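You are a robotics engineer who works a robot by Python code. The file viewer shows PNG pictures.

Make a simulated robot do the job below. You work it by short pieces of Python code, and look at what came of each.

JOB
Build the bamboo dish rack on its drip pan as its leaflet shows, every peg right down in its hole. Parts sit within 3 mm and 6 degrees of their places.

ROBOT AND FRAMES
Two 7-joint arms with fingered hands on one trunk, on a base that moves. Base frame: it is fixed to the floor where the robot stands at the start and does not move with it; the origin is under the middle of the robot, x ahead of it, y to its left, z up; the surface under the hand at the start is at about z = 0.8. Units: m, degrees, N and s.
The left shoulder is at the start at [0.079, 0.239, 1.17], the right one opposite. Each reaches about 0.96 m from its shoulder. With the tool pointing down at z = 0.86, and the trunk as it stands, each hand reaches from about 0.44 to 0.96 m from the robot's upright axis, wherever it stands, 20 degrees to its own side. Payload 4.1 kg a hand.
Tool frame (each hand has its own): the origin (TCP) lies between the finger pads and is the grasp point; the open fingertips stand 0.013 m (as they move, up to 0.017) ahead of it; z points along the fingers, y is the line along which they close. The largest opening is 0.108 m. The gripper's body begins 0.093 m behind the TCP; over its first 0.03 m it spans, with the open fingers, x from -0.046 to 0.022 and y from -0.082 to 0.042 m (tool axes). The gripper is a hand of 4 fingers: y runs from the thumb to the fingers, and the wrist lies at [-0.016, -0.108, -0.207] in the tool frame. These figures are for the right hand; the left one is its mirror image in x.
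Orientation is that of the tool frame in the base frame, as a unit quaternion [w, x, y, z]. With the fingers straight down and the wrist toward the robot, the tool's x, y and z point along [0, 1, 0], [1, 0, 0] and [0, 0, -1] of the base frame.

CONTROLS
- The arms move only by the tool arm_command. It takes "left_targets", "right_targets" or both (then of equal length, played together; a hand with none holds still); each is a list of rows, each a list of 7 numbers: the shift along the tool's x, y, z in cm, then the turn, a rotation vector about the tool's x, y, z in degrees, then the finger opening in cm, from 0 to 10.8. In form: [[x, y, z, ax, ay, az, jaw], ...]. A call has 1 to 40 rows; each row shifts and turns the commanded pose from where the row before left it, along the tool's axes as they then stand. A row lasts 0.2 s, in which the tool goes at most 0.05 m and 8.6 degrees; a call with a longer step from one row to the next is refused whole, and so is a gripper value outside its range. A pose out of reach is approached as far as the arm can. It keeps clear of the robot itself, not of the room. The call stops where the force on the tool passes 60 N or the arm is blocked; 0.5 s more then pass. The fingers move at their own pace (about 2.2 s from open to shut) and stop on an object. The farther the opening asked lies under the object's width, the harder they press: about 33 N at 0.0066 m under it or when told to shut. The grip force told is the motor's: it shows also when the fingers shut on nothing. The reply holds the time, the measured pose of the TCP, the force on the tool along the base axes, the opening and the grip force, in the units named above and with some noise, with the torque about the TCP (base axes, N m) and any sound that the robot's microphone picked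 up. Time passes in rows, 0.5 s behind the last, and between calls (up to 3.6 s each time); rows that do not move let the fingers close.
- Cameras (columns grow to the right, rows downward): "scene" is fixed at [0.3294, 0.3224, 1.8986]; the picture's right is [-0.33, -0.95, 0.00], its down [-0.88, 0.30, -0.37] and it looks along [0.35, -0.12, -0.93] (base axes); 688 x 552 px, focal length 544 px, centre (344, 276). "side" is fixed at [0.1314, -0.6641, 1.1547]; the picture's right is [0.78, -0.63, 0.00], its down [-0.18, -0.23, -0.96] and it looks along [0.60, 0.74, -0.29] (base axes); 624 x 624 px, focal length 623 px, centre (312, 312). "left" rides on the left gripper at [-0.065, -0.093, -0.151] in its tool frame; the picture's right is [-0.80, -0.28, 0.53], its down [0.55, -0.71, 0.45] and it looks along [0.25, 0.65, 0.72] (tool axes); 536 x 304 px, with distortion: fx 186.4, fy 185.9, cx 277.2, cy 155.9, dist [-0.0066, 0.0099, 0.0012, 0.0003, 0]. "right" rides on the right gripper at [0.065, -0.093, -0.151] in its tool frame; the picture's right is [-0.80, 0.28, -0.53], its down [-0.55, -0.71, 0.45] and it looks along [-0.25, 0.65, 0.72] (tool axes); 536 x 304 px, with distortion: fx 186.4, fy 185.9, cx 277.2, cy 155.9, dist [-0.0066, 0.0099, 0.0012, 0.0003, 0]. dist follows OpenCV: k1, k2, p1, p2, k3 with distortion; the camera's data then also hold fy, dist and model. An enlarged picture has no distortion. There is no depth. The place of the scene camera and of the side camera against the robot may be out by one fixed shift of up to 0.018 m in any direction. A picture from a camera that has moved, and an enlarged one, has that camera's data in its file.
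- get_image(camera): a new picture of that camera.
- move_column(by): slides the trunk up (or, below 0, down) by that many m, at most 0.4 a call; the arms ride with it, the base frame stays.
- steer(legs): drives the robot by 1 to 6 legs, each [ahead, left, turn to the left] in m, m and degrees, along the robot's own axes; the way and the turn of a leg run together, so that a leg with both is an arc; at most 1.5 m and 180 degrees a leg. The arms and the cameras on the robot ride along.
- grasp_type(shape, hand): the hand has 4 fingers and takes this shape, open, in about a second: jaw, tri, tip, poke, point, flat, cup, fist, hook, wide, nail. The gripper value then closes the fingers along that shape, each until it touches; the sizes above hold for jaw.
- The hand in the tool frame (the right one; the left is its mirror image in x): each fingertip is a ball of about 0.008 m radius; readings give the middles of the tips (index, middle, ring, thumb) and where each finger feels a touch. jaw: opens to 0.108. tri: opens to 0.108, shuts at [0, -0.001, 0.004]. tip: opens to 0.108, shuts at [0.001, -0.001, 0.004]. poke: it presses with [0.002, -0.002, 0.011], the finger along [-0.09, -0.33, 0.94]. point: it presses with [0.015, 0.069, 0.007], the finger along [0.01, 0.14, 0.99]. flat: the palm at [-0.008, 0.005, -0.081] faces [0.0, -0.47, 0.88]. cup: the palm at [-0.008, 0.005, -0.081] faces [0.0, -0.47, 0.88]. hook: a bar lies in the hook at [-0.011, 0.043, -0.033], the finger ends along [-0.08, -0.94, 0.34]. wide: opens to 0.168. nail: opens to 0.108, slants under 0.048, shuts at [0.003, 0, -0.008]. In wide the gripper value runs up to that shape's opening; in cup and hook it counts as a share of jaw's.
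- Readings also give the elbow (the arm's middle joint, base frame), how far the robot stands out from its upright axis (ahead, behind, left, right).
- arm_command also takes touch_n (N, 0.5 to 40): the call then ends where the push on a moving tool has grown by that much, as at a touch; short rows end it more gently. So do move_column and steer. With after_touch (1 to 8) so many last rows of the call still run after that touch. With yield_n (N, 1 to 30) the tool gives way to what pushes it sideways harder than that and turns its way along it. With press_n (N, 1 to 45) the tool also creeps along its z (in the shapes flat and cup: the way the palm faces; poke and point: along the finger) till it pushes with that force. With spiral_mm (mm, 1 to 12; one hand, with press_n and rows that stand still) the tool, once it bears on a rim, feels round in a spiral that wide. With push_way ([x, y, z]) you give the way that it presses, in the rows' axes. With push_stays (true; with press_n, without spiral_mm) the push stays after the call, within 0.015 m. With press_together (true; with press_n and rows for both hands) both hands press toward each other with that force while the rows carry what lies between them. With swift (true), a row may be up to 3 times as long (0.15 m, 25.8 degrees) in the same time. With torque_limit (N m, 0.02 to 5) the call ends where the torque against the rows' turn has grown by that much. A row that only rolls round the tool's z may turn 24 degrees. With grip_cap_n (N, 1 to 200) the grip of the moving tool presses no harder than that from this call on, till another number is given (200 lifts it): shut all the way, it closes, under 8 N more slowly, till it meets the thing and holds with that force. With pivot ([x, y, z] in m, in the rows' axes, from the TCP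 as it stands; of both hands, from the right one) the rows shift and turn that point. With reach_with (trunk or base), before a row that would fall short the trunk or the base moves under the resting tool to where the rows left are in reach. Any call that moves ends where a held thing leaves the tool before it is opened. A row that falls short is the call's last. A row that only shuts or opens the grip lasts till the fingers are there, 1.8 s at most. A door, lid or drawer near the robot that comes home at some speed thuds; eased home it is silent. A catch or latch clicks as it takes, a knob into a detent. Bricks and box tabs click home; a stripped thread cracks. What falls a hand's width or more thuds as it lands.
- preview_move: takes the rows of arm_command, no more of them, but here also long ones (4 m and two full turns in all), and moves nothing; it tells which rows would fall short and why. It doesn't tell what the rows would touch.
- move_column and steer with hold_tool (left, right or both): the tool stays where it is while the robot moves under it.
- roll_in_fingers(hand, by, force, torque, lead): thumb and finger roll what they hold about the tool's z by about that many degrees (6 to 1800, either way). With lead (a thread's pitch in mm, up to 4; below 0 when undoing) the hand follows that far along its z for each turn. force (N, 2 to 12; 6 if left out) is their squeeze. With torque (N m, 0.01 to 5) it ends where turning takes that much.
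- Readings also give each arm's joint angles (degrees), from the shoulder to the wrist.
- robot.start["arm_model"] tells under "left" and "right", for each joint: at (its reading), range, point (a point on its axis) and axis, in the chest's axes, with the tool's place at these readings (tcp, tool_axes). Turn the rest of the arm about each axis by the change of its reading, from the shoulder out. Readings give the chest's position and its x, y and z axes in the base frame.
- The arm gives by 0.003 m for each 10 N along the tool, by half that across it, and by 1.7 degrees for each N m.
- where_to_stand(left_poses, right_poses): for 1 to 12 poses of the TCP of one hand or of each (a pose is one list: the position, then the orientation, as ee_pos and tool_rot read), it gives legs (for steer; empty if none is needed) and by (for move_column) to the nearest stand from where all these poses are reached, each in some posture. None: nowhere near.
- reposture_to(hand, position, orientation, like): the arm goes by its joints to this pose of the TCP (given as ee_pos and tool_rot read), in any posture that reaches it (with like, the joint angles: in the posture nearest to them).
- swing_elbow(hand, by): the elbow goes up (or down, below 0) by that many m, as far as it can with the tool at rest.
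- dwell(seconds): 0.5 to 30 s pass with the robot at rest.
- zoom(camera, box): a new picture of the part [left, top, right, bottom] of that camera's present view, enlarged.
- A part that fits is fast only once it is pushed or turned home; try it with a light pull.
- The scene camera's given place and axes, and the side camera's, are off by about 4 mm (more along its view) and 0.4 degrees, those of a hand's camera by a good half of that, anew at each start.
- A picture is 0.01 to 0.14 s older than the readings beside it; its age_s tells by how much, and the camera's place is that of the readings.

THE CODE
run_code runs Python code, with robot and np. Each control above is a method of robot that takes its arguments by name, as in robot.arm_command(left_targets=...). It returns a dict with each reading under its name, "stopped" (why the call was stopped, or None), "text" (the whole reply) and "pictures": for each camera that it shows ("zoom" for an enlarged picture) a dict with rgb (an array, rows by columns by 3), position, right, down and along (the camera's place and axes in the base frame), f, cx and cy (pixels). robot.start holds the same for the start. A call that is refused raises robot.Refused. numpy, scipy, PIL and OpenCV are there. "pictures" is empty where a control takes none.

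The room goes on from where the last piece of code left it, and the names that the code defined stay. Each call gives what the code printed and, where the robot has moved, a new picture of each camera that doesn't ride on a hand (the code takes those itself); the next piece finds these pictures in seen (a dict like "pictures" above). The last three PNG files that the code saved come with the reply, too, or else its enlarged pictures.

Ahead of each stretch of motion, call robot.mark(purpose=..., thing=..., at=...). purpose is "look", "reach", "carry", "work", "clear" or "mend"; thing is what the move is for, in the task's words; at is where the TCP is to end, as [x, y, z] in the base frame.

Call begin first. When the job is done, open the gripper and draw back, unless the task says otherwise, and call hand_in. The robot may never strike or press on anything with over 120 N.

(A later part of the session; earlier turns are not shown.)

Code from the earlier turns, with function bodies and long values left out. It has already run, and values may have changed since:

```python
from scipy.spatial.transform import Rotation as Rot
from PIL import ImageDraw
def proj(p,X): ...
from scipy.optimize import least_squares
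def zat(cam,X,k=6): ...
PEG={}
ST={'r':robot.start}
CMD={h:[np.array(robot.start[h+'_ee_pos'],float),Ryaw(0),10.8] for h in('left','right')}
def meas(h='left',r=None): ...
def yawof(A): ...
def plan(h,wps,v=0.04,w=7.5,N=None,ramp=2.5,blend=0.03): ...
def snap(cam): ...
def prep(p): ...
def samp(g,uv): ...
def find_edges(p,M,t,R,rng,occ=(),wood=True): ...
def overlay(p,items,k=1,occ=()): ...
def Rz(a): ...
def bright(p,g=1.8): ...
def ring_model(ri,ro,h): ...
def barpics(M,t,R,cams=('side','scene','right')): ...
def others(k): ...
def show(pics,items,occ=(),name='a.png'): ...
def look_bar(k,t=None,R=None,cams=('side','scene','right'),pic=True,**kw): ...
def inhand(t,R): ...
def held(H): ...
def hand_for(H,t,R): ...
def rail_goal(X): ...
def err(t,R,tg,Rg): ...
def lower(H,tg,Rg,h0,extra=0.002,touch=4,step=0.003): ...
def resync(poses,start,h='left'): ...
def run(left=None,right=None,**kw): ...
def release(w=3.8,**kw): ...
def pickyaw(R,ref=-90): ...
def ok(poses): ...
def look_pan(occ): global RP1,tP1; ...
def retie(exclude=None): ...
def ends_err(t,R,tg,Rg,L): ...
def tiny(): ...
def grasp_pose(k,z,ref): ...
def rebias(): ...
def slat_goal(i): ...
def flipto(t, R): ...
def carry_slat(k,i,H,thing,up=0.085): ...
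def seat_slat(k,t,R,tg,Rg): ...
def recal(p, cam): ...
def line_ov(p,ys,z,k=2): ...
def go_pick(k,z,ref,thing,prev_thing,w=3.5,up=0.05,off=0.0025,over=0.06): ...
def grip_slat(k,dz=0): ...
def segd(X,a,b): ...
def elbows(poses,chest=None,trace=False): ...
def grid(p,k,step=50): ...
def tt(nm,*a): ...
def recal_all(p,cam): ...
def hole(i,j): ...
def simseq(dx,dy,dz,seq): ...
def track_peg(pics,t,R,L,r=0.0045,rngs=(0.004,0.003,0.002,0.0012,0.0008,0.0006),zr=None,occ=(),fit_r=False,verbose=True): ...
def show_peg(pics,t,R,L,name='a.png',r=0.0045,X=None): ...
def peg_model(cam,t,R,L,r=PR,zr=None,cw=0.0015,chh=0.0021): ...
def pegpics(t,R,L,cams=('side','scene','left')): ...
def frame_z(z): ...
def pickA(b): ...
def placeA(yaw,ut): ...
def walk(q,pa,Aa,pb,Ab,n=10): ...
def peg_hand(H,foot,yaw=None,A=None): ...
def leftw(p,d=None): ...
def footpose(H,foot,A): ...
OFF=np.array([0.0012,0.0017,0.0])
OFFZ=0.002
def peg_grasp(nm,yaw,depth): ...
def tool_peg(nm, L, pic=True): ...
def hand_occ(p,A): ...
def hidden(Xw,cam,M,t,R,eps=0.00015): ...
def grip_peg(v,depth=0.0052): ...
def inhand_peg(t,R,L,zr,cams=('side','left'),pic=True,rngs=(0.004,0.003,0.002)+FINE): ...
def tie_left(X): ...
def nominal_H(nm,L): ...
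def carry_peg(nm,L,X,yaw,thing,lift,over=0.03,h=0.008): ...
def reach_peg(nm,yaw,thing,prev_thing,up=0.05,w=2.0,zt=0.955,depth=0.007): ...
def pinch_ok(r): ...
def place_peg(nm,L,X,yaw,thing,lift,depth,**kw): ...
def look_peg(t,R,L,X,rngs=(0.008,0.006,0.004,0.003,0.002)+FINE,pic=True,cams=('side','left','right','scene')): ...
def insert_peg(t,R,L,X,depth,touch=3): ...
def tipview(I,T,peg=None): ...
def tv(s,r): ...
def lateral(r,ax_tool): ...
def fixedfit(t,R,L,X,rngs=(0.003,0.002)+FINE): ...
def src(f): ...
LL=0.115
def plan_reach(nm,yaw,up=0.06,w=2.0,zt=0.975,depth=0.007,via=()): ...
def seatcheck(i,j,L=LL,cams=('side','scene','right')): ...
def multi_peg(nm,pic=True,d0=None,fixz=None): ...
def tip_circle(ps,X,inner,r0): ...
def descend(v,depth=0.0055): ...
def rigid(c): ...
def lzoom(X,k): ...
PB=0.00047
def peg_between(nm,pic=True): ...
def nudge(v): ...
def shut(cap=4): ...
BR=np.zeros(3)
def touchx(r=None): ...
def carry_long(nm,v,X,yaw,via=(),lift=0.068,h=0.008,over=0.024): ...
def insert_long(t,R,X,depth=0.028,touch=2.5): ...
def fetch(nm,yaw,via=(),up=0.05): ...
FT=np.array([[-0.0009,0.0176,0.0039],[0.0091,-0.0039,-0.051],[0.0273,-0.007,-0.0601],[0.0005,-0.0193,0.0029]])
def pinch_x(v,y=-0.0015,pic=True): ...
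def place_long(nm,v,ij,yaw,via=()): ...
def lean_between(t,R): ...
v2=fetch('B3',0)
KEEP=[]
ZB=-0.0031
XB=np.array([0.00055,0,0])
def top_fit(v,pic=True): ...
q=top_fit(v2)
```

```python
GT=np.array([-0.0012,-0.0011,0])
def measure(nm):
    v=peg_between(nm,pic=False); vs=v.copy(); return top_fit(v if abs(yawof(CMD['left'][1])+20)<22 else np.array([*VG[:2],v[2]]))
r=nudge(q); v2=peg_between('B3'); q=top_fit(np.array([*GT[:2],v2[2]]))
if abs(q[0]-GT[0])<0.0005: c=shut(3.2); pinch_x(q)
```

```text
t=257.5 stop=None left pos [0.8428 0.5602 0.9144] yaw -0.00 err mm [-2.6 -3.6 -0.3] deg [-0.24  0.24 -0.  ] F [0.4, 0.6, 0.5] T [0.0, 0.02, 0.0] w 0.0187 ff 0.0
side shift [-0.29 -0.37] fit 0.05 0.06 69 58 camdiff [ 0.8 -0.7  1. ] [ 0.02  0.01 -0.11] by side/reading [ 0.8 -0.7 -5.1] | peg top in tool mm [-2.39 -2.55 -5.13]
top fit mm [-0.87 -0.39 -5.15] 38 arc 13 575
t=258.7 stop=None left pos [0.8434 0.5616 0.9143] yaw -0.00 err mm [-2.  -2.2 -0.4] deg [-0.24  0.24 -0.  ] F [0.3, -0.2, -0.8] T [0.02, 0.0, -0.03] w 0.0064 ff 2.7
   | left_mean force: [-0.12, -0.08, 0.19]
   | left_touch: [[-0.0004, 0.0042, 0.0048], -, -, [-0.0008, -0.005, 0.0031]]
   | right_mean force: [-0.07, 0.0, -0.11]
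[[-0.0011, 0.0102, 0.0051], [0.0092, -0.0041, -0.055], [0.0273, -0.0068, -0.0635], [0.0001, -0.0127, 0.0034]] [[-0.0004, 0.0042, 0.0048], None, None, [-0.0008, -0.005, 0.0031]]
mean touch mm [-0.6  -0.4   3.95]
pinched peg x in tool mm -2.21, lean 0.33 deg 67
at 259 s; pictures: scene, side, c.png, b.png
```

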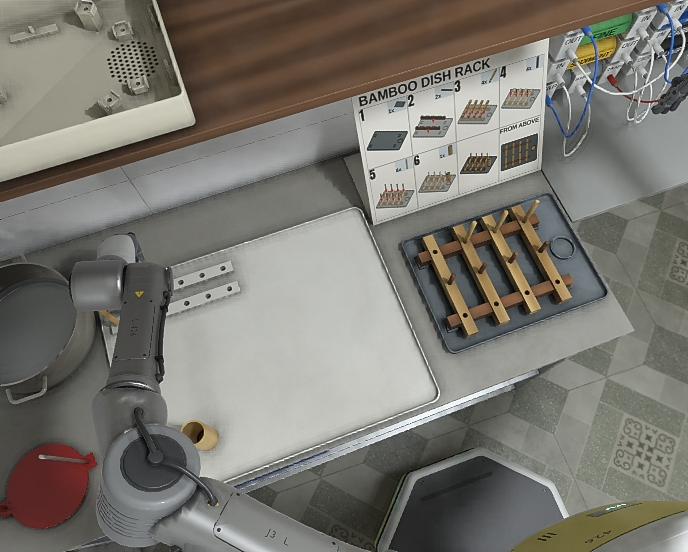

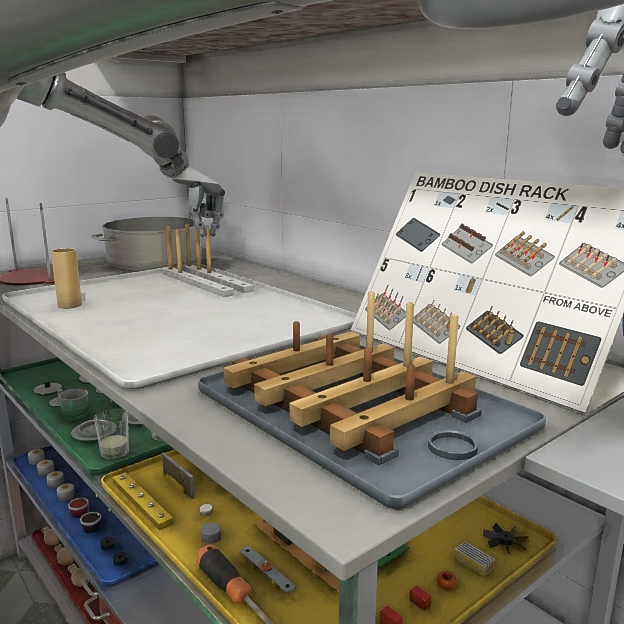

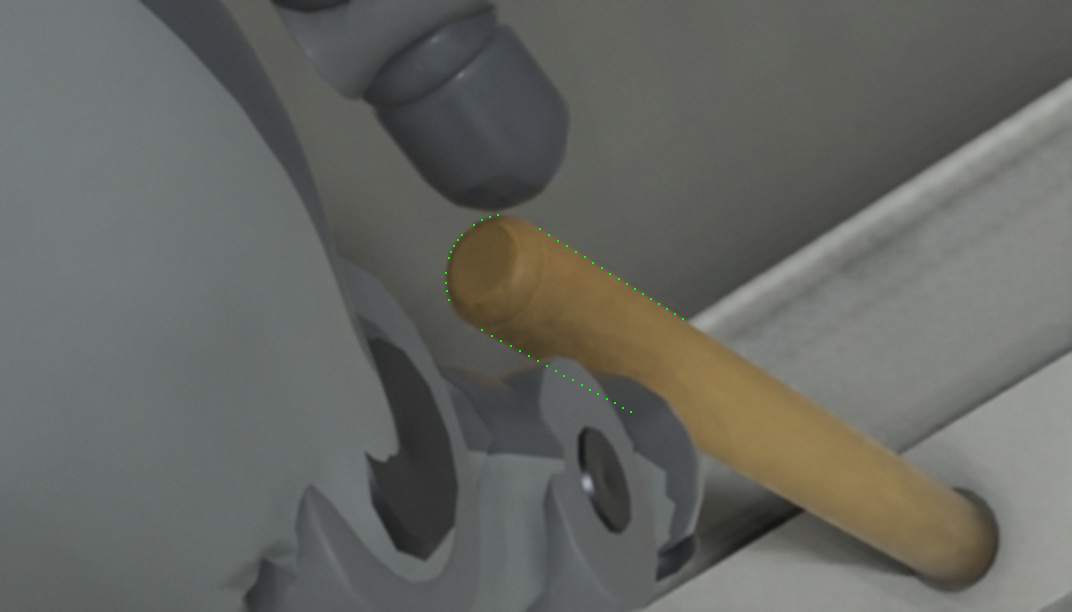

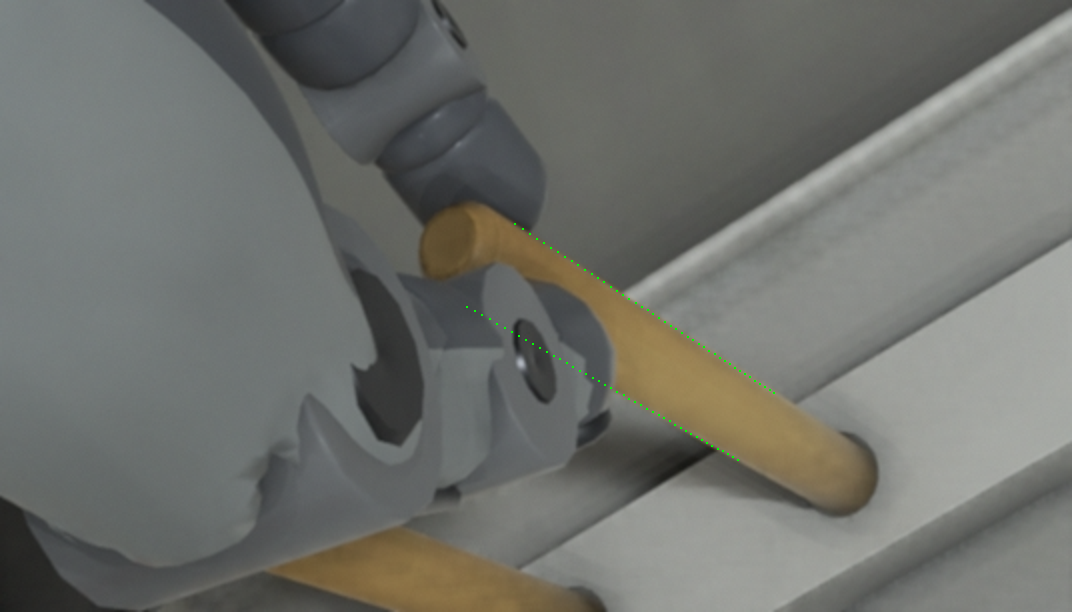

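```python
def carry_long(nm,v,X,yaw,via=(),lift=0.068,h=0.008,over=0.024):
    p0,A0,_=CMD['left']; p0=p0.copy(); c=touchx()
    H=(A0.T@(PEG[nm]-[0,0,LL]-p0),np.diag([1.,-1,-1]))
    ph,Ah=peg_hand(H,X+[0,0,h]-BR,yaw)
    pl_=plan('left',[(p0+[0,0,0.02],A0,0,0.0),(p0+[0,0,lift],A0,0,lift-0.03)]+list(via)+[(ph+[0,0,over],Ah,0,over-0.005),(ph,Ah,0)],v=0.042,ramp=3.2)
    assert elbows(pl_)>0.09 and ok(pl_)
    robot.mark(purpose='carry',thing='long peg',at=[float(x) for x in ph-[0,0,h+0.028]])
    r=run(pl_); print(r['left_elbow'],r['left_fingertips'],'touch',touchx()); assert not r['stopped']
    pinch_x(v,pic=False); t,R=held(H); return look_peg(t+BR,R,LL,X)
t,R=place_long('B3',q,(3,2),-25)
```

```text
elbow least clear of counter 0.422 [0.4178 0.5247 1.2424] arm axis to cup 0.274 last [0.5119 0.3436 1.2909] q [ 102.   40. -106.  107.   56.  -46.   84.] maxerr 0.0
19 every row is in reach
t=263.7 stop=None left pos [ 0.725  -0.0134  0.9595] yaw -24.91 err mm [-2.4 -2.1 -0.1] deg [-0.06  0.1   0.09] F [0.4, -0.1, -0.1] T [0.0, -0.04, 0.0] w 0.0061 ff 3.2
   | left_touch: [[-0.0007, 0.0029, 0.004], -, -, [-0.0005, -0.0051, 0.0035]]
[0.5094, 0.3365, 1.3052] [[-0.0011, 0.0102, 0.0051], [0.009, -0.0042, -0.0581], [0.0264, -0.0066, -0.0663], [0.0001, -0.0127, 0.0034]] touch [-0.0006 -0.0011  0.0037]
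pinched peg x in tool mm -2.20, lean 0.21 deg 67
camfit left [-0.5082  2.1672  1.6007] [-0.0655  0.2862 -0.1937] med 0.14013428302623568 941
camfit right [-1.1688 -0.5313  2.055 ] [ 0.0005 -0.0204 -0.0022] med 0.0847064934344459 2805
peg foot [ 0.7248 -0.012   0.8517] top [ 0.727  -0.0118  0.9667] lean deg [1.11 0.1 ] r 4.85 [(159, 0.04), (146, 0.06)]
peg foot [ 0.7247 -0.012   0.8518] top [ 0.7268 -0.0118  0.9668] lean deg [1.03 0.11] r 4.85 [(159, 0.05), (146, 0.05), (156, 0.11), (0, None)]
foot err mm [-0.16 -0.92  8.69]
t=266.4 stop=None left pos [ 0.7245 -0.0137  0.922 ] yaw -24.75 err mm [-1.1 -3.1  0.6] deg [-0.06  0.11  0.25] F [0.2, -0.2, 1.0] T [0.04, -0.01, 0.03] w 0.0055 ff 3.5
   | left_touch: [[-0.0006, 0.0047, 0.0045], -, -, [-0.0008, -0.0053, 0.0026]]
[[-0.0013, 0.01, 0.0044], [0.009, -0.0042, -0.0581], [0.0264, -0.0066, -0.0663], [0.0001, -0.0127, 0.0034]] touch [-0.0007 -0.0003  0.0035]
camfit left [-1.1743  1.6794  0.7869] [-0.0034  0.2339 -0.0917] med 0.13466470125603977 839
camfit right [-1.1995 -0.5551  1.9973] [ 0.0081 -0.0124 -0.0033] med 0.086133019550316 2790
peg foot [ 0.7248 -0.0117  0.815 ] top [ 0.7256 -0.0112  0.93  ] lean deg [0.37 0.27] r 4.85 [(105, 0.06), (95, 0.06)]
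peg foot [ 0.7249 -0.0118  0.8151] top [ 0.7253 -0.0112  0.9301] lean deg [0.2  0.26] r 4.85 [(105, 0.08), (95, 0.06), (102, 0.13), (0, None)]
foot err mm [  0.02  -0.63 -28.04]
pinched peg x in tool mm -2.28, lean 1.48 deg 53
at 266 s; pictures: scene, side, a.png
```

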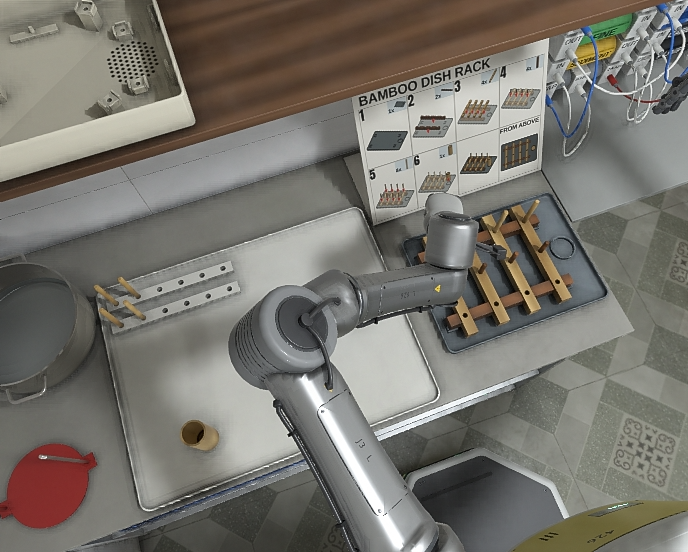

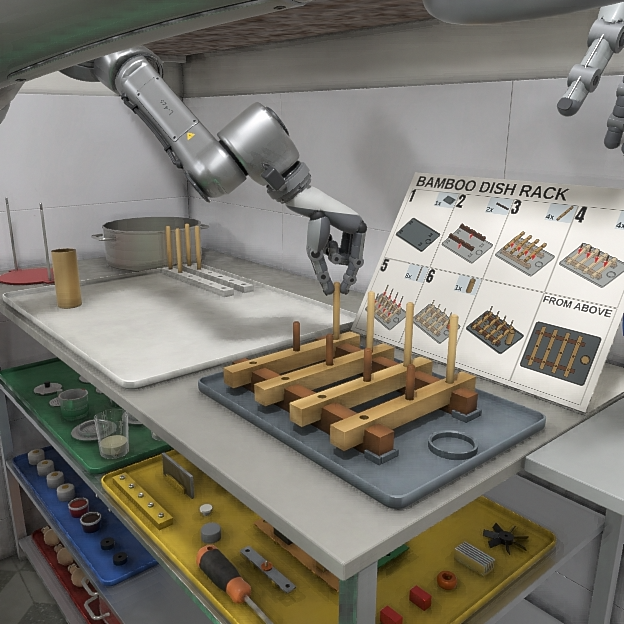

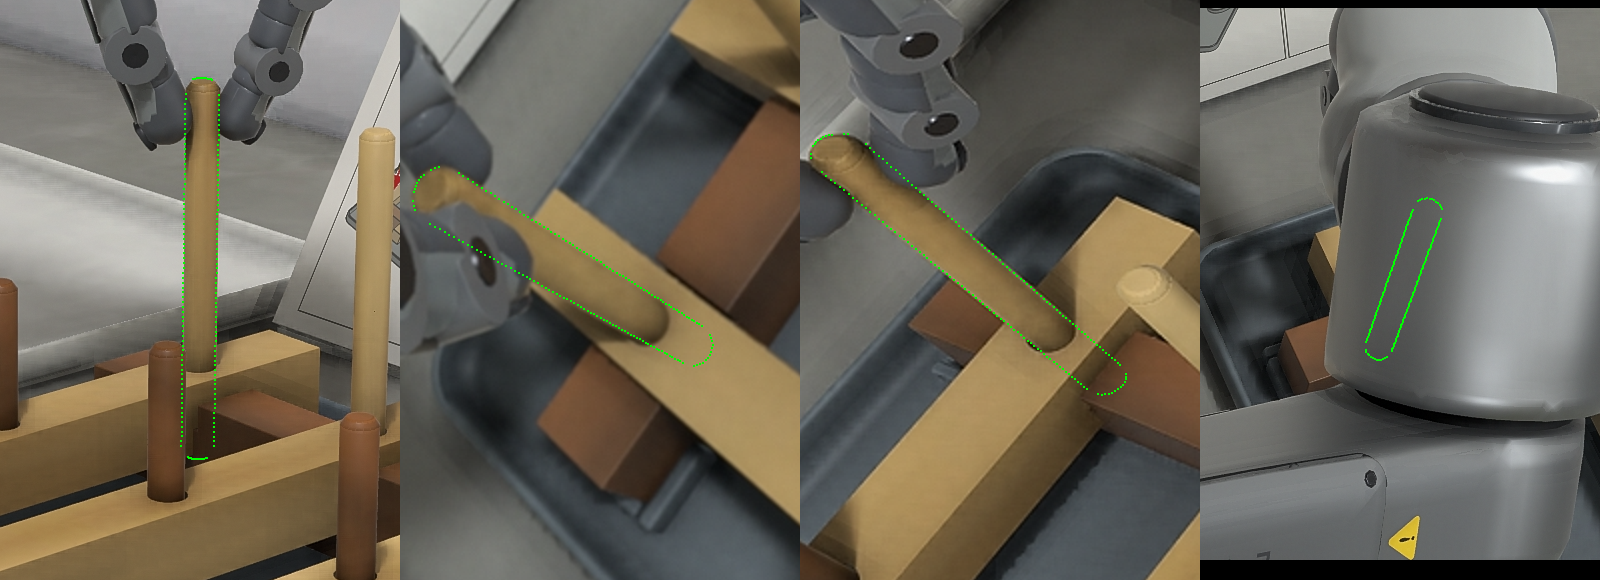

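```python
GT=np.array([-0.0009,-0.0007,0]); PRE=np.array([0.0015,-0.0012,0.0015])
def side_z(nm):
    p,A=meas(); f=FT; W=OFF+[0,0,OFFZ]; I3=np.eye(3)
    I_,T_=p+W+A@f[0],p+W+A@f[3]; ps=zat('side',(I_+T_)/2-[0,0,0.01],6)
    cI,rI,pI,eI,mI=tip_circle(ps,I_,-1,7.6); cT,rT,pT,eT,mT=tip_circle(ps,T_,1,8.3); du=((cI-proj(ps,I_)[0])/pI+(cT-proj(ps,T_)[0])/pT)/2
    t=PEG[nm]-[0,0,LL]; ray=t-ps['position']; rt=np.array([ray[1],-ray[0],0])/np.hypot(*ray[:2])
    J=np.stack([(proj(ps,I_+d*0.001)[0]-proj(ps,I_)[0])/pI for d in(rt,np.array([0,0,1.]))],1); sh=np.linalg.solve(J,du)/1000
    for rng in(0.0015,0.001,0.0006):
        M=peg_model(ps['position'],t,I3,LL,zr=(LL-0.045,LL-0.001)); i,e,n,w=find_edges(ps,M,t,I3,rng)
        s=least_squares(lambda x:np.concatenate([((proj(ps,M['pts'][i]+t+rt*x[0]/1000+[0,0,x[1]/1000])-e)*n).sum(1)*w,x*0.05]),[0,0],loss='cauchy',f_scale=0.15); t=t+rt*s.x[0]/1000+[0,0,s.x[1]/1000]
    vs=A.T@(t+[0,0,LL]-(p+W+rt*sh[0]+[0,0,sh[1]])); print('side shift',np.round(sh*1000,2),'fit %.2f %.2f'%(mI,mT),len(i),'top by side',np.round(vs*1000,1))
    k=3; im=overlay(ps,[(M,t,I3)],k); d=ImageDraw.Draw(im)
    for c,r_ in((cI,rI),(cT,rT)): d.ellipse([(c[0]-r_)*k,(c[1]-r_)*k,(c[0]+r_)*k,(c[1]+r_)*k],outline=(255,255,0))
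    uu,vv=(cI+cT)/2*k; im.crop((int(uu)-300,int(vv)-200,int(uu)+300,int(vv)+400)).save('b.png')
    return vs
def measure(nm,guess=None):
    vs=side_z(nm)
    g=vs+[-0.0015,0,0] if guess is None else np.array([guess[0],guess[1],vs[2]])
    q=top_fit(g); return top_fit(q) if np.linalg.norm(q-g)>0.0015 else q
def go_hover(nm,yaw,via=(),up=0.05):
    pl_,g=plan_reach(nm,yaw,up=up,via=via); j=CMD['left'][2]; CMD['left'][2]=2.0
    assert elbows(pl_)>0.09 and ok(pl_); CMD['left'][2]=j
    robot.mark(purpose='clear',thing='long peg',at=[float(x) for x in CMD['left'][0]+[0,0,up]]); release(2.0)
    robot.mark(purpose='reach',thing='long peg',at=[float(x) for x in g])
    r=run(pl_); print(r['left_elbow']); assert not r['stopped']
    return measure(nm)
q=go_hover('F4',0)
```

```text
elbow least clear of counter 0.447 [0.3717 0.5561 1.2652] arm axis to cup 0.277 last [0.3717 0.5561 1.2652] q [  88.   77. -112.   73.  109.  -28.    9.] maxerr 0.0
21 every row is in reach
t=268.1 stop=None left pos [ 0.7244 -0.0126  0.922 ] yaw -24.75 err mm [-1.2 -2.   0.6] deg [-0.06  0.11  0.25] F [0.9, 0.1, 0.4] T [0.04, 0.01, 0.01] w 0.0191 ff 0.0
   | left_mean force: [-0.03, 0.17, 0.39]
   | right_mean force: [0.23, 0.11, 0.0]
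t=273.4 stop=None left pos [0.7921 0.6043 0.9368] yaw -0.16 err mm [-2.4 -3.3 -0.8] deg [ 0.    0.   -0.16] F [-0.5, 0.0, -0.4] T [-0.01, -0.03, 0.02] w 0.0193 ff 0.0
[0.367, 0.5609, 1.2715]
side shift [-0.64  0.84] fit 0.04 0.05 69 top by side [ 1.7 -0.6 18.4]
top fit mm [-0.03 -0.22 18.36] 38 arc 12 717
at 273 s; pictures: scene, side, b.png, c.png
```

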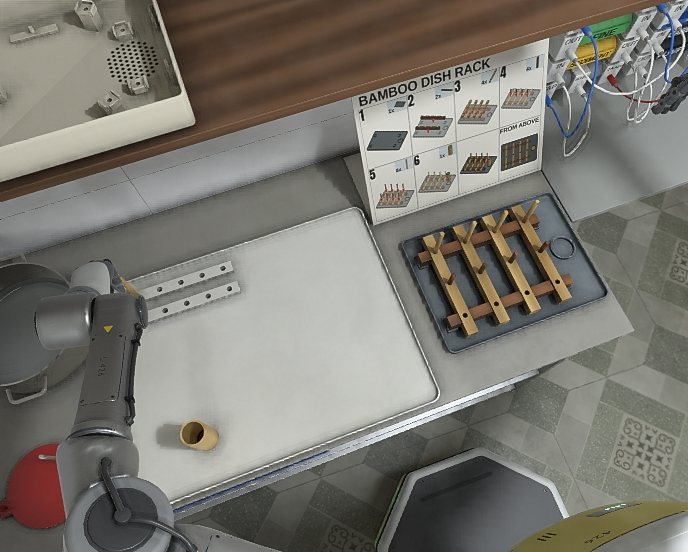

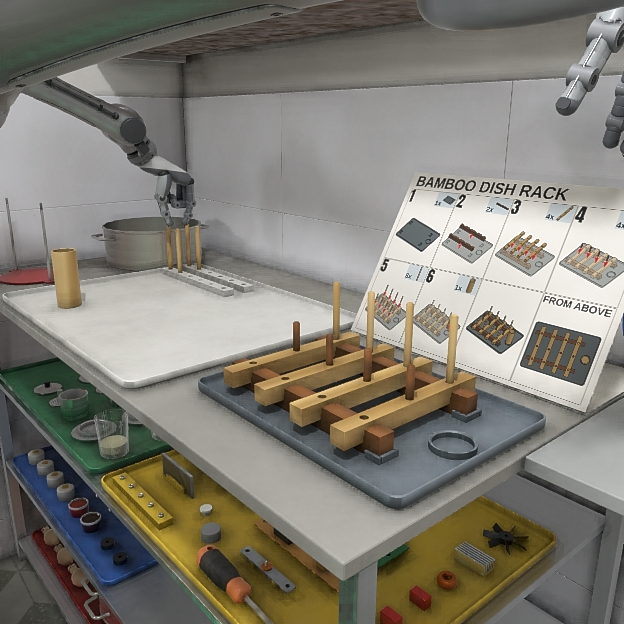

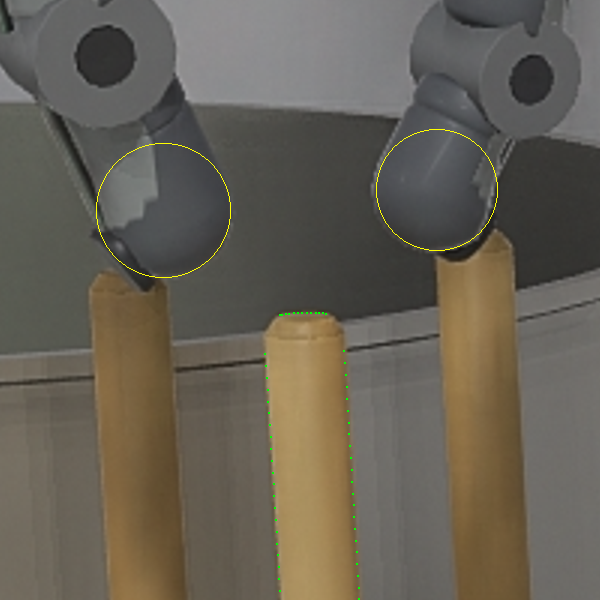

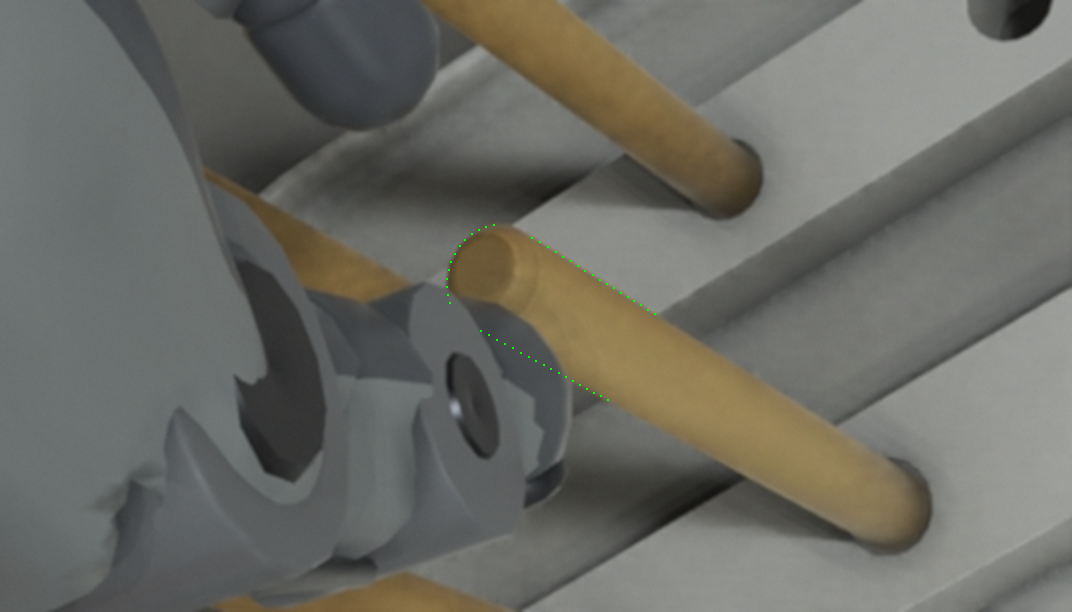

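```python
def take(nm,q):
    r=descend(q,0.0052); assert not r['stopped']; q=measure(nm,GT)
    if abs(q[0]-GT[0])>0.00045 or abs(q[1]-GT[1])>0.0015: nudge(q); q=measure(nm,GT)
    if abs(q[0]-GT[0])<0.0006:
        c=shut(3.2); x=pinch_x(q,pic=False); return q,c,x
    return q,None,None
q,c,x=take('F4',q)
```

```text
t=274.5 stop=None left pos [0.7927 0.6058 0.915 ] yaw -0.16 err mm [-2.3 -2.6  1. ] deg [-0.    0.16 -0.16] F [-0.5, 0.0, 0.2] T [0.01, 0.02, -0.04] w 0.0193 ff 0.0
side shift [-0.55 -1.15] fit 0.05 0.05 69 top by side [ 0.2 -1.3 -5.4]
top fit mm [-0.45 -0.67 -5.37] 39 arc 13 703
t=275.8 stop=None left pos [0.7927 0.606  0.9154] yaw -0.16 err mm [-2.3 -2.4  1.4] deg [ 0.    0.   -0.16] F [-0.6, -0.2, 1.0] T [0.0, -0.02, 0.0] w 0.0021 ff 3.3
   | left_mean force: [0.12, -0.09, 0.31]
   | left_touch: [[0.0005, 0.0046, 0.0047], -, -, [0.0005, -0.0049, 0.0042]]
   | right_mean force: [0.28, -0.12, 0.1]
[[-0.0011, 0.0098, 0.005], [0.0092, -0.0032, -0.0553], [0.0269, -0.0065, -0.065], [0.0003, -0.0121, 0.0042]] [[0.0005, 0.0046, 0.0047], None, None, [0.0005, -0.0049, 0.0042]]
mean touch mm [ 0.5  -0.15  4.45]
pinched peg x in tool mm -1.11, lean 0.31 deg 67
at 276 s; pictures: scene, side, b.png, c.png
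```

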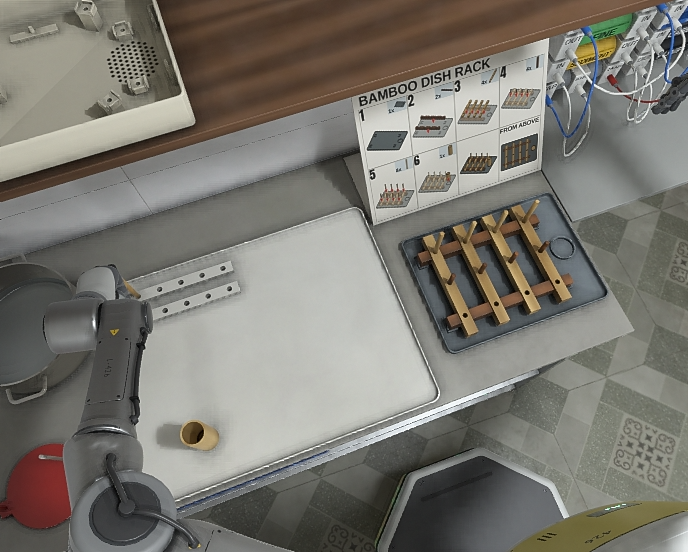

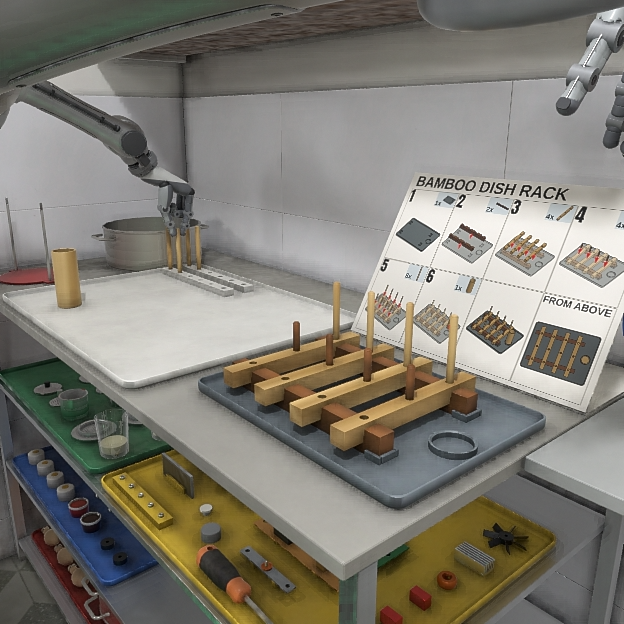

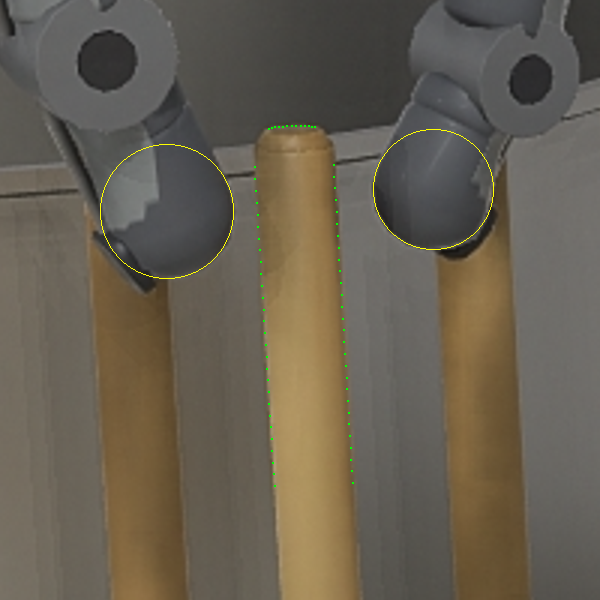

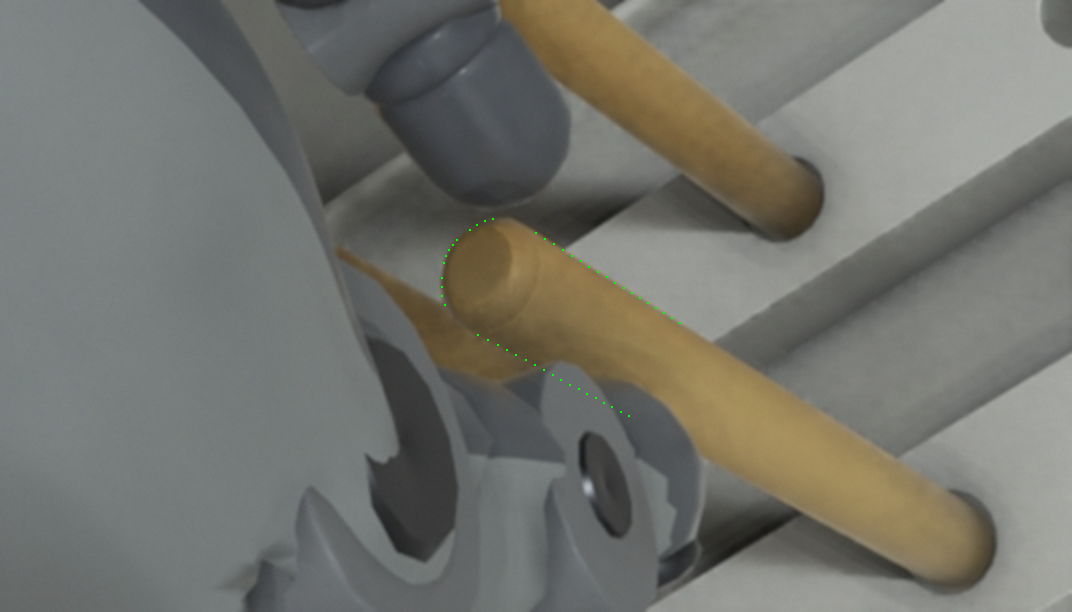

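```python
def regrip(q,dx):
    p,A,_=CMD['left']; robot.mark(purpose='reach',thing='long peg',at=[float(x) for x in p+A[:,0]*dx])
    run([(p,A,1.6),(p+A[:,0]*dx,A,1.6)]); q=top_fit(q-[dx,0,0]); return q
q=regrip(q,0.001)
if -0.0019<q[0]<-0.001: c=shut(3.2); x=pinch_x(q)
```

```text
t=277.4 stop=None left pos [0.7923 0.6058 0.9133] yaw -0.16 err mm [-2.7 -3.6 -0.7] deg [-0.    0.16 -0.16] F [0.4, 0.2, 0.6] T [0.0, -0.01, 0.0] w 0.0161 ff 0.0
top fit mm [-1.32 -1.67 -5.36] 34 arc 13 723
t=278.5 stop=None left pos [0.7925 0.6056 0.9133] yaw -0.16 err mm [-2.5 -3.8 -0.7] deg [ 0.    0.   -0.16] F [0.1, 0.2, -0.4] T [0.01, 0.02, 0.04] w 0.0084 ff 3.4
   | left_mean force: [0.1, 0.29, -0.09]
   | left_touch: [[0.0008, 0.007, 0.0045], -, -, [-0.0011, -0.0044, 0.003]]
   | right_mean force: [-0.02, -0.14, 0.03]
[[-0.0015, 0.0118, 0.0043], [0.0091, -0.0034, -0.0538], [0.026, -0.0073, -0.0633], [-0.001, -0.0103, 0.0028]] [[0.0008, 0.007, 0.0045], None, None, [-0.0011, -0.0044, 0.003]]
mean touch mm [-0.15  1.3   3.75]
pinched peg x in tool mm 0.12, lean -2.39 deg 36
at 279 s; pictures: scene, side, c.png, b.png
```

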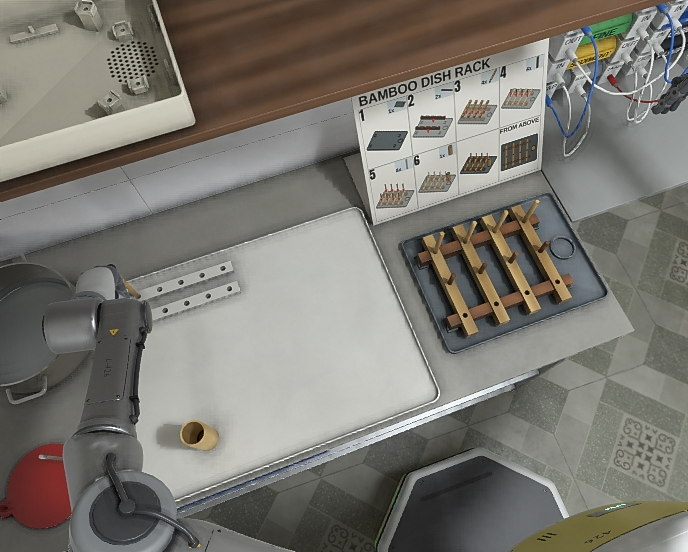

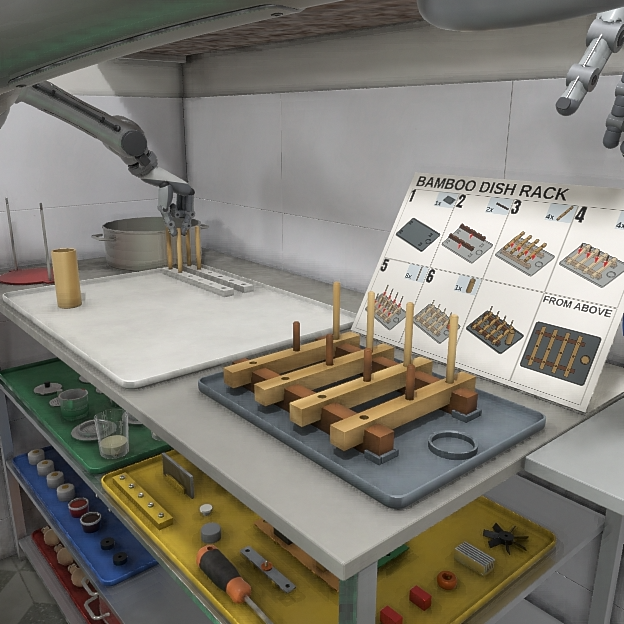

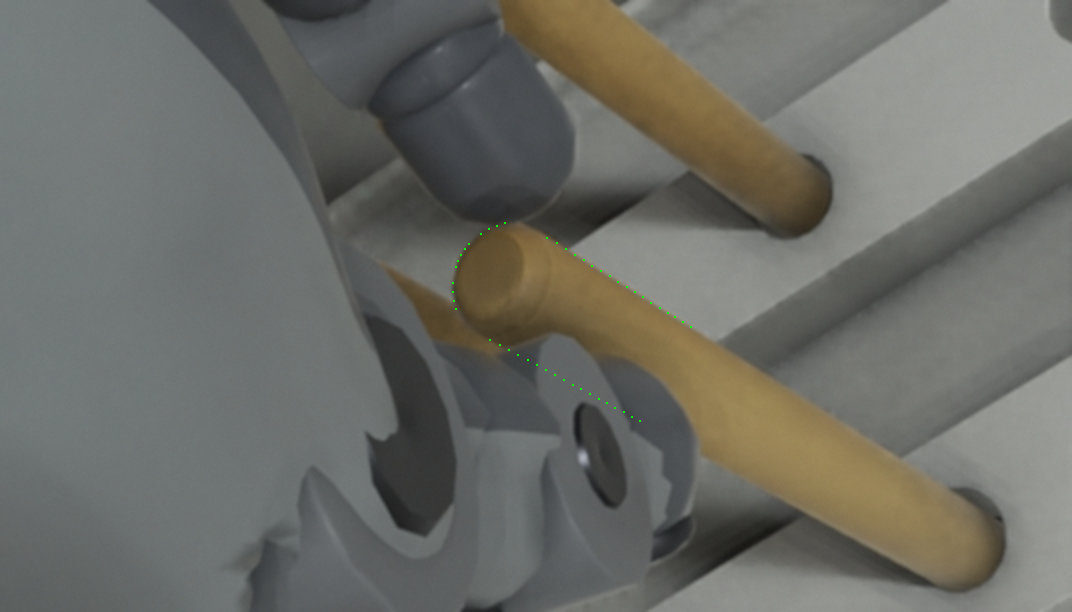

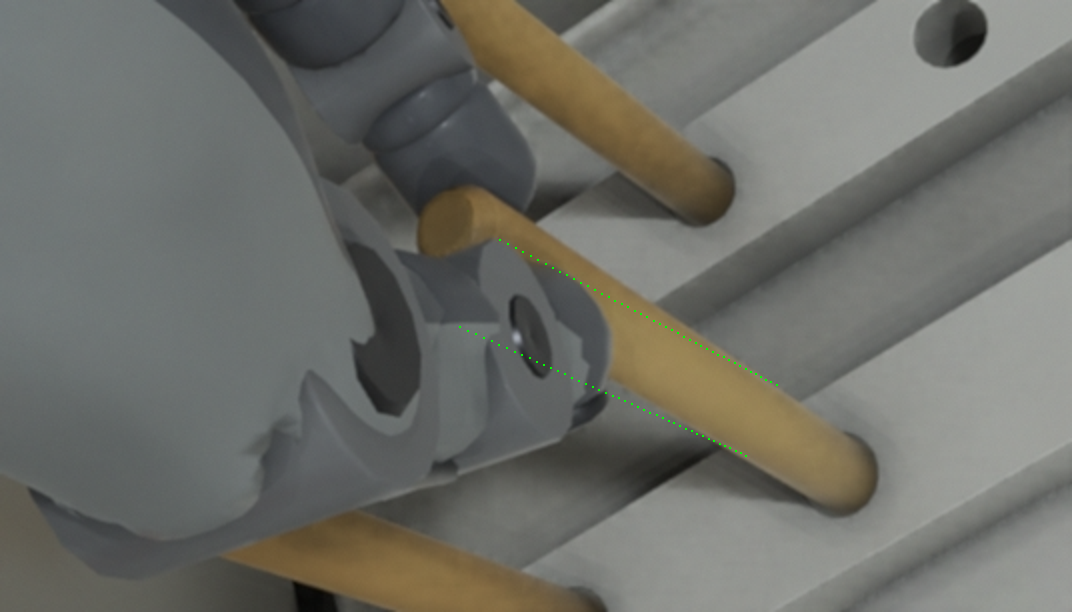

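```python
_px=pinch_x
def pinch_x(v,pic=False):
    f=np.array(ST['r']['left_fingertips']); y=(f[0][1]+f[3][1])/2-0.00025
    p,A=meas(); I3=np.eye(3); snap('left'); tl=p+A@np.array([-0.002,y,v[2]])-[0,0,LL]; pl=lzoom(p+A@np.array([0,0,0.012]),5); occ=hand_occ(p,A)
    ray=tl-pl['position']; r2=np.array([ray[1],-ray[0],0])/np.hypot(*ray[:2]); ax=np.cross([0,0,1.],r2); top=tl+[0,0,LL]; lean=0
    def pose(x):
        R=Rot.from_rotvec(ax*(lean+x[1]*0.01)).as_matrix(); return top+r2*x[0]/1000-R[:,2]*LL,R
    for rng in(0.004,0.003,0.002,0.001,0.0006):
        tl,R=pose([0,0]); Ml=peg_model(pl['position'],tl,R,LL,zr=(LL-0.07,LL-0.0031)); il,e,n,w=find_edges(pl,Ml,tl,R,rng,occ)
        s=least_squares(lambda x:np.concatenate([((proj(pl,Ml['pts'][il]@pose(x)[1].T+pose(x)[0])-e)*n).sum(1)*w,[x[1]*0.1]]),[0,0],loss='cauchy',f_scale=max(0.15,rng*250)); top=top+r2*s.x[0]/1000; lean+=s.x[1]*0.01
    tl,R=pose([0,0]); q=A.T@(top-R[:,2]*0.0095-p); a2=A.T@r2; a2*=np.sign(a2[0]); x=(a2[:2]@q[:2]+PB-a2[1]*y)/a2[0]
    print('pinched peg x in tool mm %.2f (y %.2f), lean %.2f deg'%(x*1000,y*1000,np.degrees(lean)),len(il))
    if pic: overlay(pl,[(Ml,tl,R)],2).save('b.png')
    return x
pinch_x(q,True)
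def plan_carry(nm,X,yaw,via=(),lift=0.068,h=0.008,over=0.024):
    p0,A0,_=CMD['left']; p0=p0.copy(); H=(A0.T@(PEG[nm]-[0,0,LL]-p0),np.diag([1.,-1,-1])); ph,Ah=peg_hand(H,X+[0,0,h]-BR,yaw)
    return plan('left',[(p0+[0,0,0.02],A0,0,0.0),(p0+[0,0,lift],A0,0,lift-0.03)]+list(via)+[(ph+[0,0,over],Ah,0,over-0.005),(ph,Ah,0)],v=0.042,ramp=3.2)
print([hole(i,0) for i in range(4)])
for yw in(-35,-45,-55):
    pl_=plan_carry('F4',hole(0,0),yw,via=[((0.59,0.07,0.983),yw*0.65,0,0.12)]); print(yw,elbows(pl_),ok(pl_))
print(np.array([p for p,_,_ in pl_]))
```

```text
pinched peg x in tool mm -2.29 (y 0.50), lean 0.85 deg 67
[array([ 0.5791, -0.2247,  0.843 ]), array([ 0.5778, -0.1543,  0.8431]), array([ 0.5766, -0.0844,  0.8431]), array([ 0.5749, -0.0144,  0.8431])]
elbow least clear of counter 0.439 [0.3761 0.5564 1.2569] arm axis to cup 0.266 last [0.5175 0.1731 1.2812] q [107.  15. -98. 105.  56. -57.  95.] maxerr 0.0
26 every row is in reach
-35 0.2664148695870818 True
elbow least clear of counter 0.439 [0.3761 0.5564 1.2569] arm axis to cup 0.266 last [0.5201 0.1858 1.2805] q [106.  17. -98. 105.  56. -49.  85.] maxerr 0.0
26 every row is in reach
-45 0.26641723550547736 True
elbow least clear of counter 0.439 [0.3761 0.5564 1.2569] arm axis to cup 0.266 last [0.5211 0.1945 1.2823] q [106.  18. -99. 104.  59. -42.  74.] maxerr 0.0
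26 every row is in reach
-55 0.26641952635886196 True
[[ 0.795   0.6094  0.9205]
 [ 0.795   0.6094  0.9399]
 [ 0.7935  0.6055  0.9714]
 [ 0.7797  0.5693  0.9821]
 [ 0.765   0.5305  0.9822]
 [ 0.7503  0.4918  0.9822]
 [ 0.7355  0.453   0.9823]
 [ 0.7208  0.4142  0.9824]
 [ 0.7061  0.3754  0.9824]
 [ 0.6913  0.3367  0.9825]
 [ 0.6766  0.2979  0.9826]
 [ 0.6619  0.2591  0.9827]
 [ 0.6471  0.2203  0.9827]
 [ 0.6324  0.1816  0.9828]
 [ 0.6188  0.1424  0.9829]
 [ 0.6076  0.1025  0.9829]
 [ 0.5987  0.062   0.983 ]
 [ 0.5922  0.021   0.983 ]
 [ 0.5882 -0.0203  0.983 ]
 [ 0.5864 -0.0617  0.983 ]
 [ 0.5853 -0.1032  0.983 ]
 [ 0.5842 -0.1446  0.983 ]
 [ 0.583  -0.1861  0.983 ]
 [ 0.5821 -0.2183  0.9814]
 [ 0.5819 -0.226   0.9655]
 [ 0.5819 -0.226   0.959 ]]
at 279 s; pictures: scene, side, b.png
```

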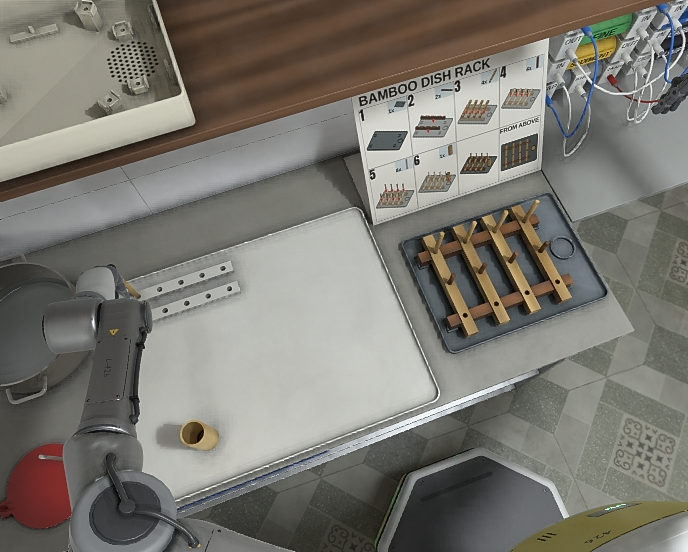

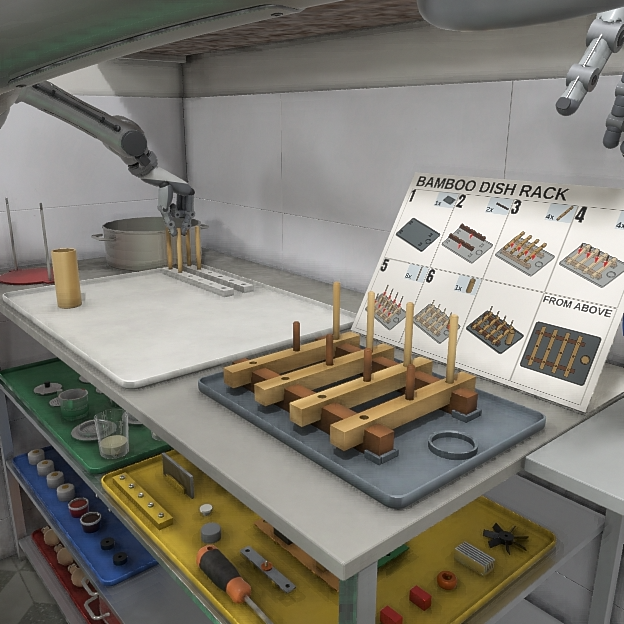

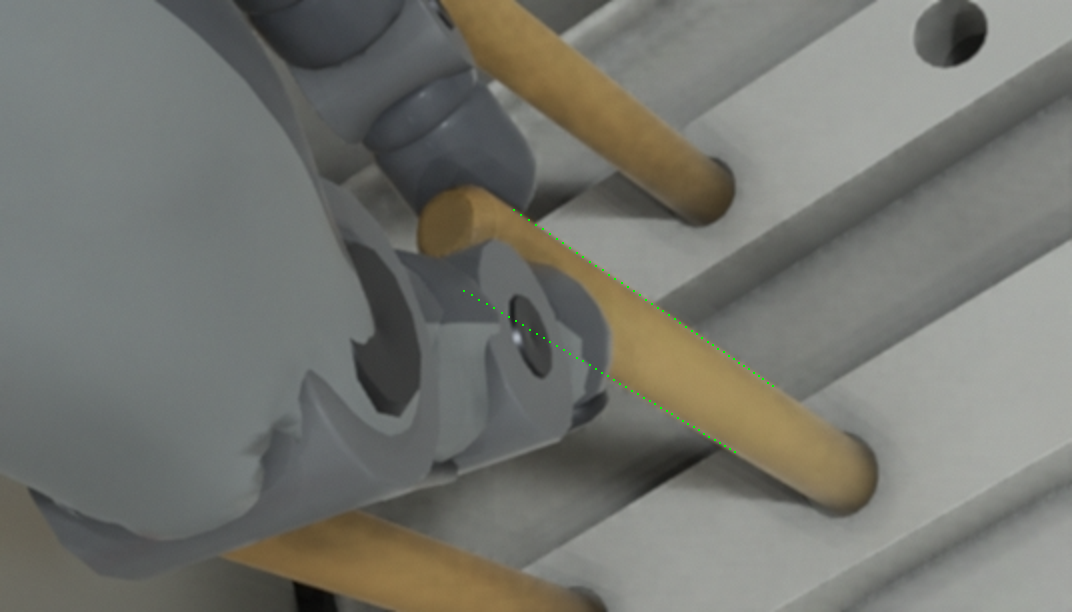

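```python
t,R=place_long('F4',q,(0,0),-50,via=[((0.59,0.07,0.983),-33,0,0.12)])
```

```text
elbow least clear of counter 0.439 [0.3761 0.5564 1.2569] arm axis to cup 0.266 last [0.5209 0.1908 1.2809] q [106.  17. -98. 105.  57. -46.  80.] maxerr 0.0
26 every row is in reach
t=284.9 stop=None left pos [ 0.5796 -0.2287  0.9606] yaw -50.12 err mm [-2.4 -3.   1.6] deg [ 0.18  0.19 -0.12] F [-0.2, 0.3, 0.2] T [-0.01, -0.01, -0.02] w 0.0065 ff 3.1
   | left_touch: [[0.0002, 0.0065, 0.0037], -, -, [-0.0013, -0.0034, 0.004]]
[0.5132, 0.1886, 1.2936] [[-0.0015, 0.0118, 0.0043], [0.0093, -0.0033, -0.0572], [0.027, -0.007, -0.0655], [-0.001, -0.0103, 0.0028]] touch [-0.0005  0.0015  0.0039]
pinched peg x in tool mm -2.36 (y 0.50), lean 0.93 deg 67
camfit left [-2.3963 -1.9946  2.0166] [-0.2239  0.2804 -0.1061] med 0.12654253760300727 691
camfit right [-1.3365 -0.3844  1.8801] [ 0.0091  0.0062 -0.0014] med 0.11743020355553647 2079
peg foot [ 0.581  -0.2264  0.8521] top [ 0.5822 -0.2288  0.9671] lean deg [ 0.58 -1.17] r 4.85 [(156, 0.12), (137, 0.08)]
peg foot [ 0.5807 -0.2265  0.8521] top [ 0.5821 -0.2288  0.9671] lean deg [ 0.7  -1.13] r 4.85 [(156, 0.15), (137, 0.1), (64, 0.1), (7, 0.32)]
foot err mm [ 1.62 -1.8   9.11]
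t=287.9 stop=stopped in row 11 (left hand): the force on the tool changed by as much as was asked; the commanded pose now lies on the row's line, as far along as the tool got left pos [ 0.5784 -0.2247  0.9212] yaw -50.12 err mm [-0.7 -2.9  0.9] deg [-0.01  0.16 -0.12] F [0.1, -0.6, 1.0] T [0.02, -0.01, -0.02] w 0.0082 ff 3.1
   | left_touch: [[-0.001, 0.0071, 0.0045], -, -, [-0.0009, -0.0032, 0.0032]]
[[-0.0015, 0.0118, 0.0043], [0.0094, -0.0025, -0.0574], [0.0272, -0.0062, -0.0665], [-0.001, -0.0103, 0.0028]] touch [-0.0009  0.002   0.0039]
camfit left [-1.0135  0.5256  1.5135] [-0.1036  0.0675 -0.076 ] med 0.07848925934696681 542
camfit right [-1.1947 -0.3698  1.9008] [0.0106 0.0021 0.0033] med 0.10779411458171265 2144
peg foot [ 0.5786 -0.2245  0.8151] top [ 0.5795 -0.2244  0.9301] lean deg [0.47 0.05] r 4.85 [(103, 0.14), (94, 0.1)]
peg foot [ 0.5783 -0.2248  0.8151] top [ 0.5796 -0.2243  0.9301] lean deg [0.65 0.24] r 4.85 [(103, 0.15), (94, 0.12), (19, 0.17), (0, None)]
foot err mm [ -0.86  -0.14 -27.97]
pinched peg x in tool mm -2.35 (y 0.50), lean -0.37 deg 67
at 288 s; pictures: scene, side, a.png
```

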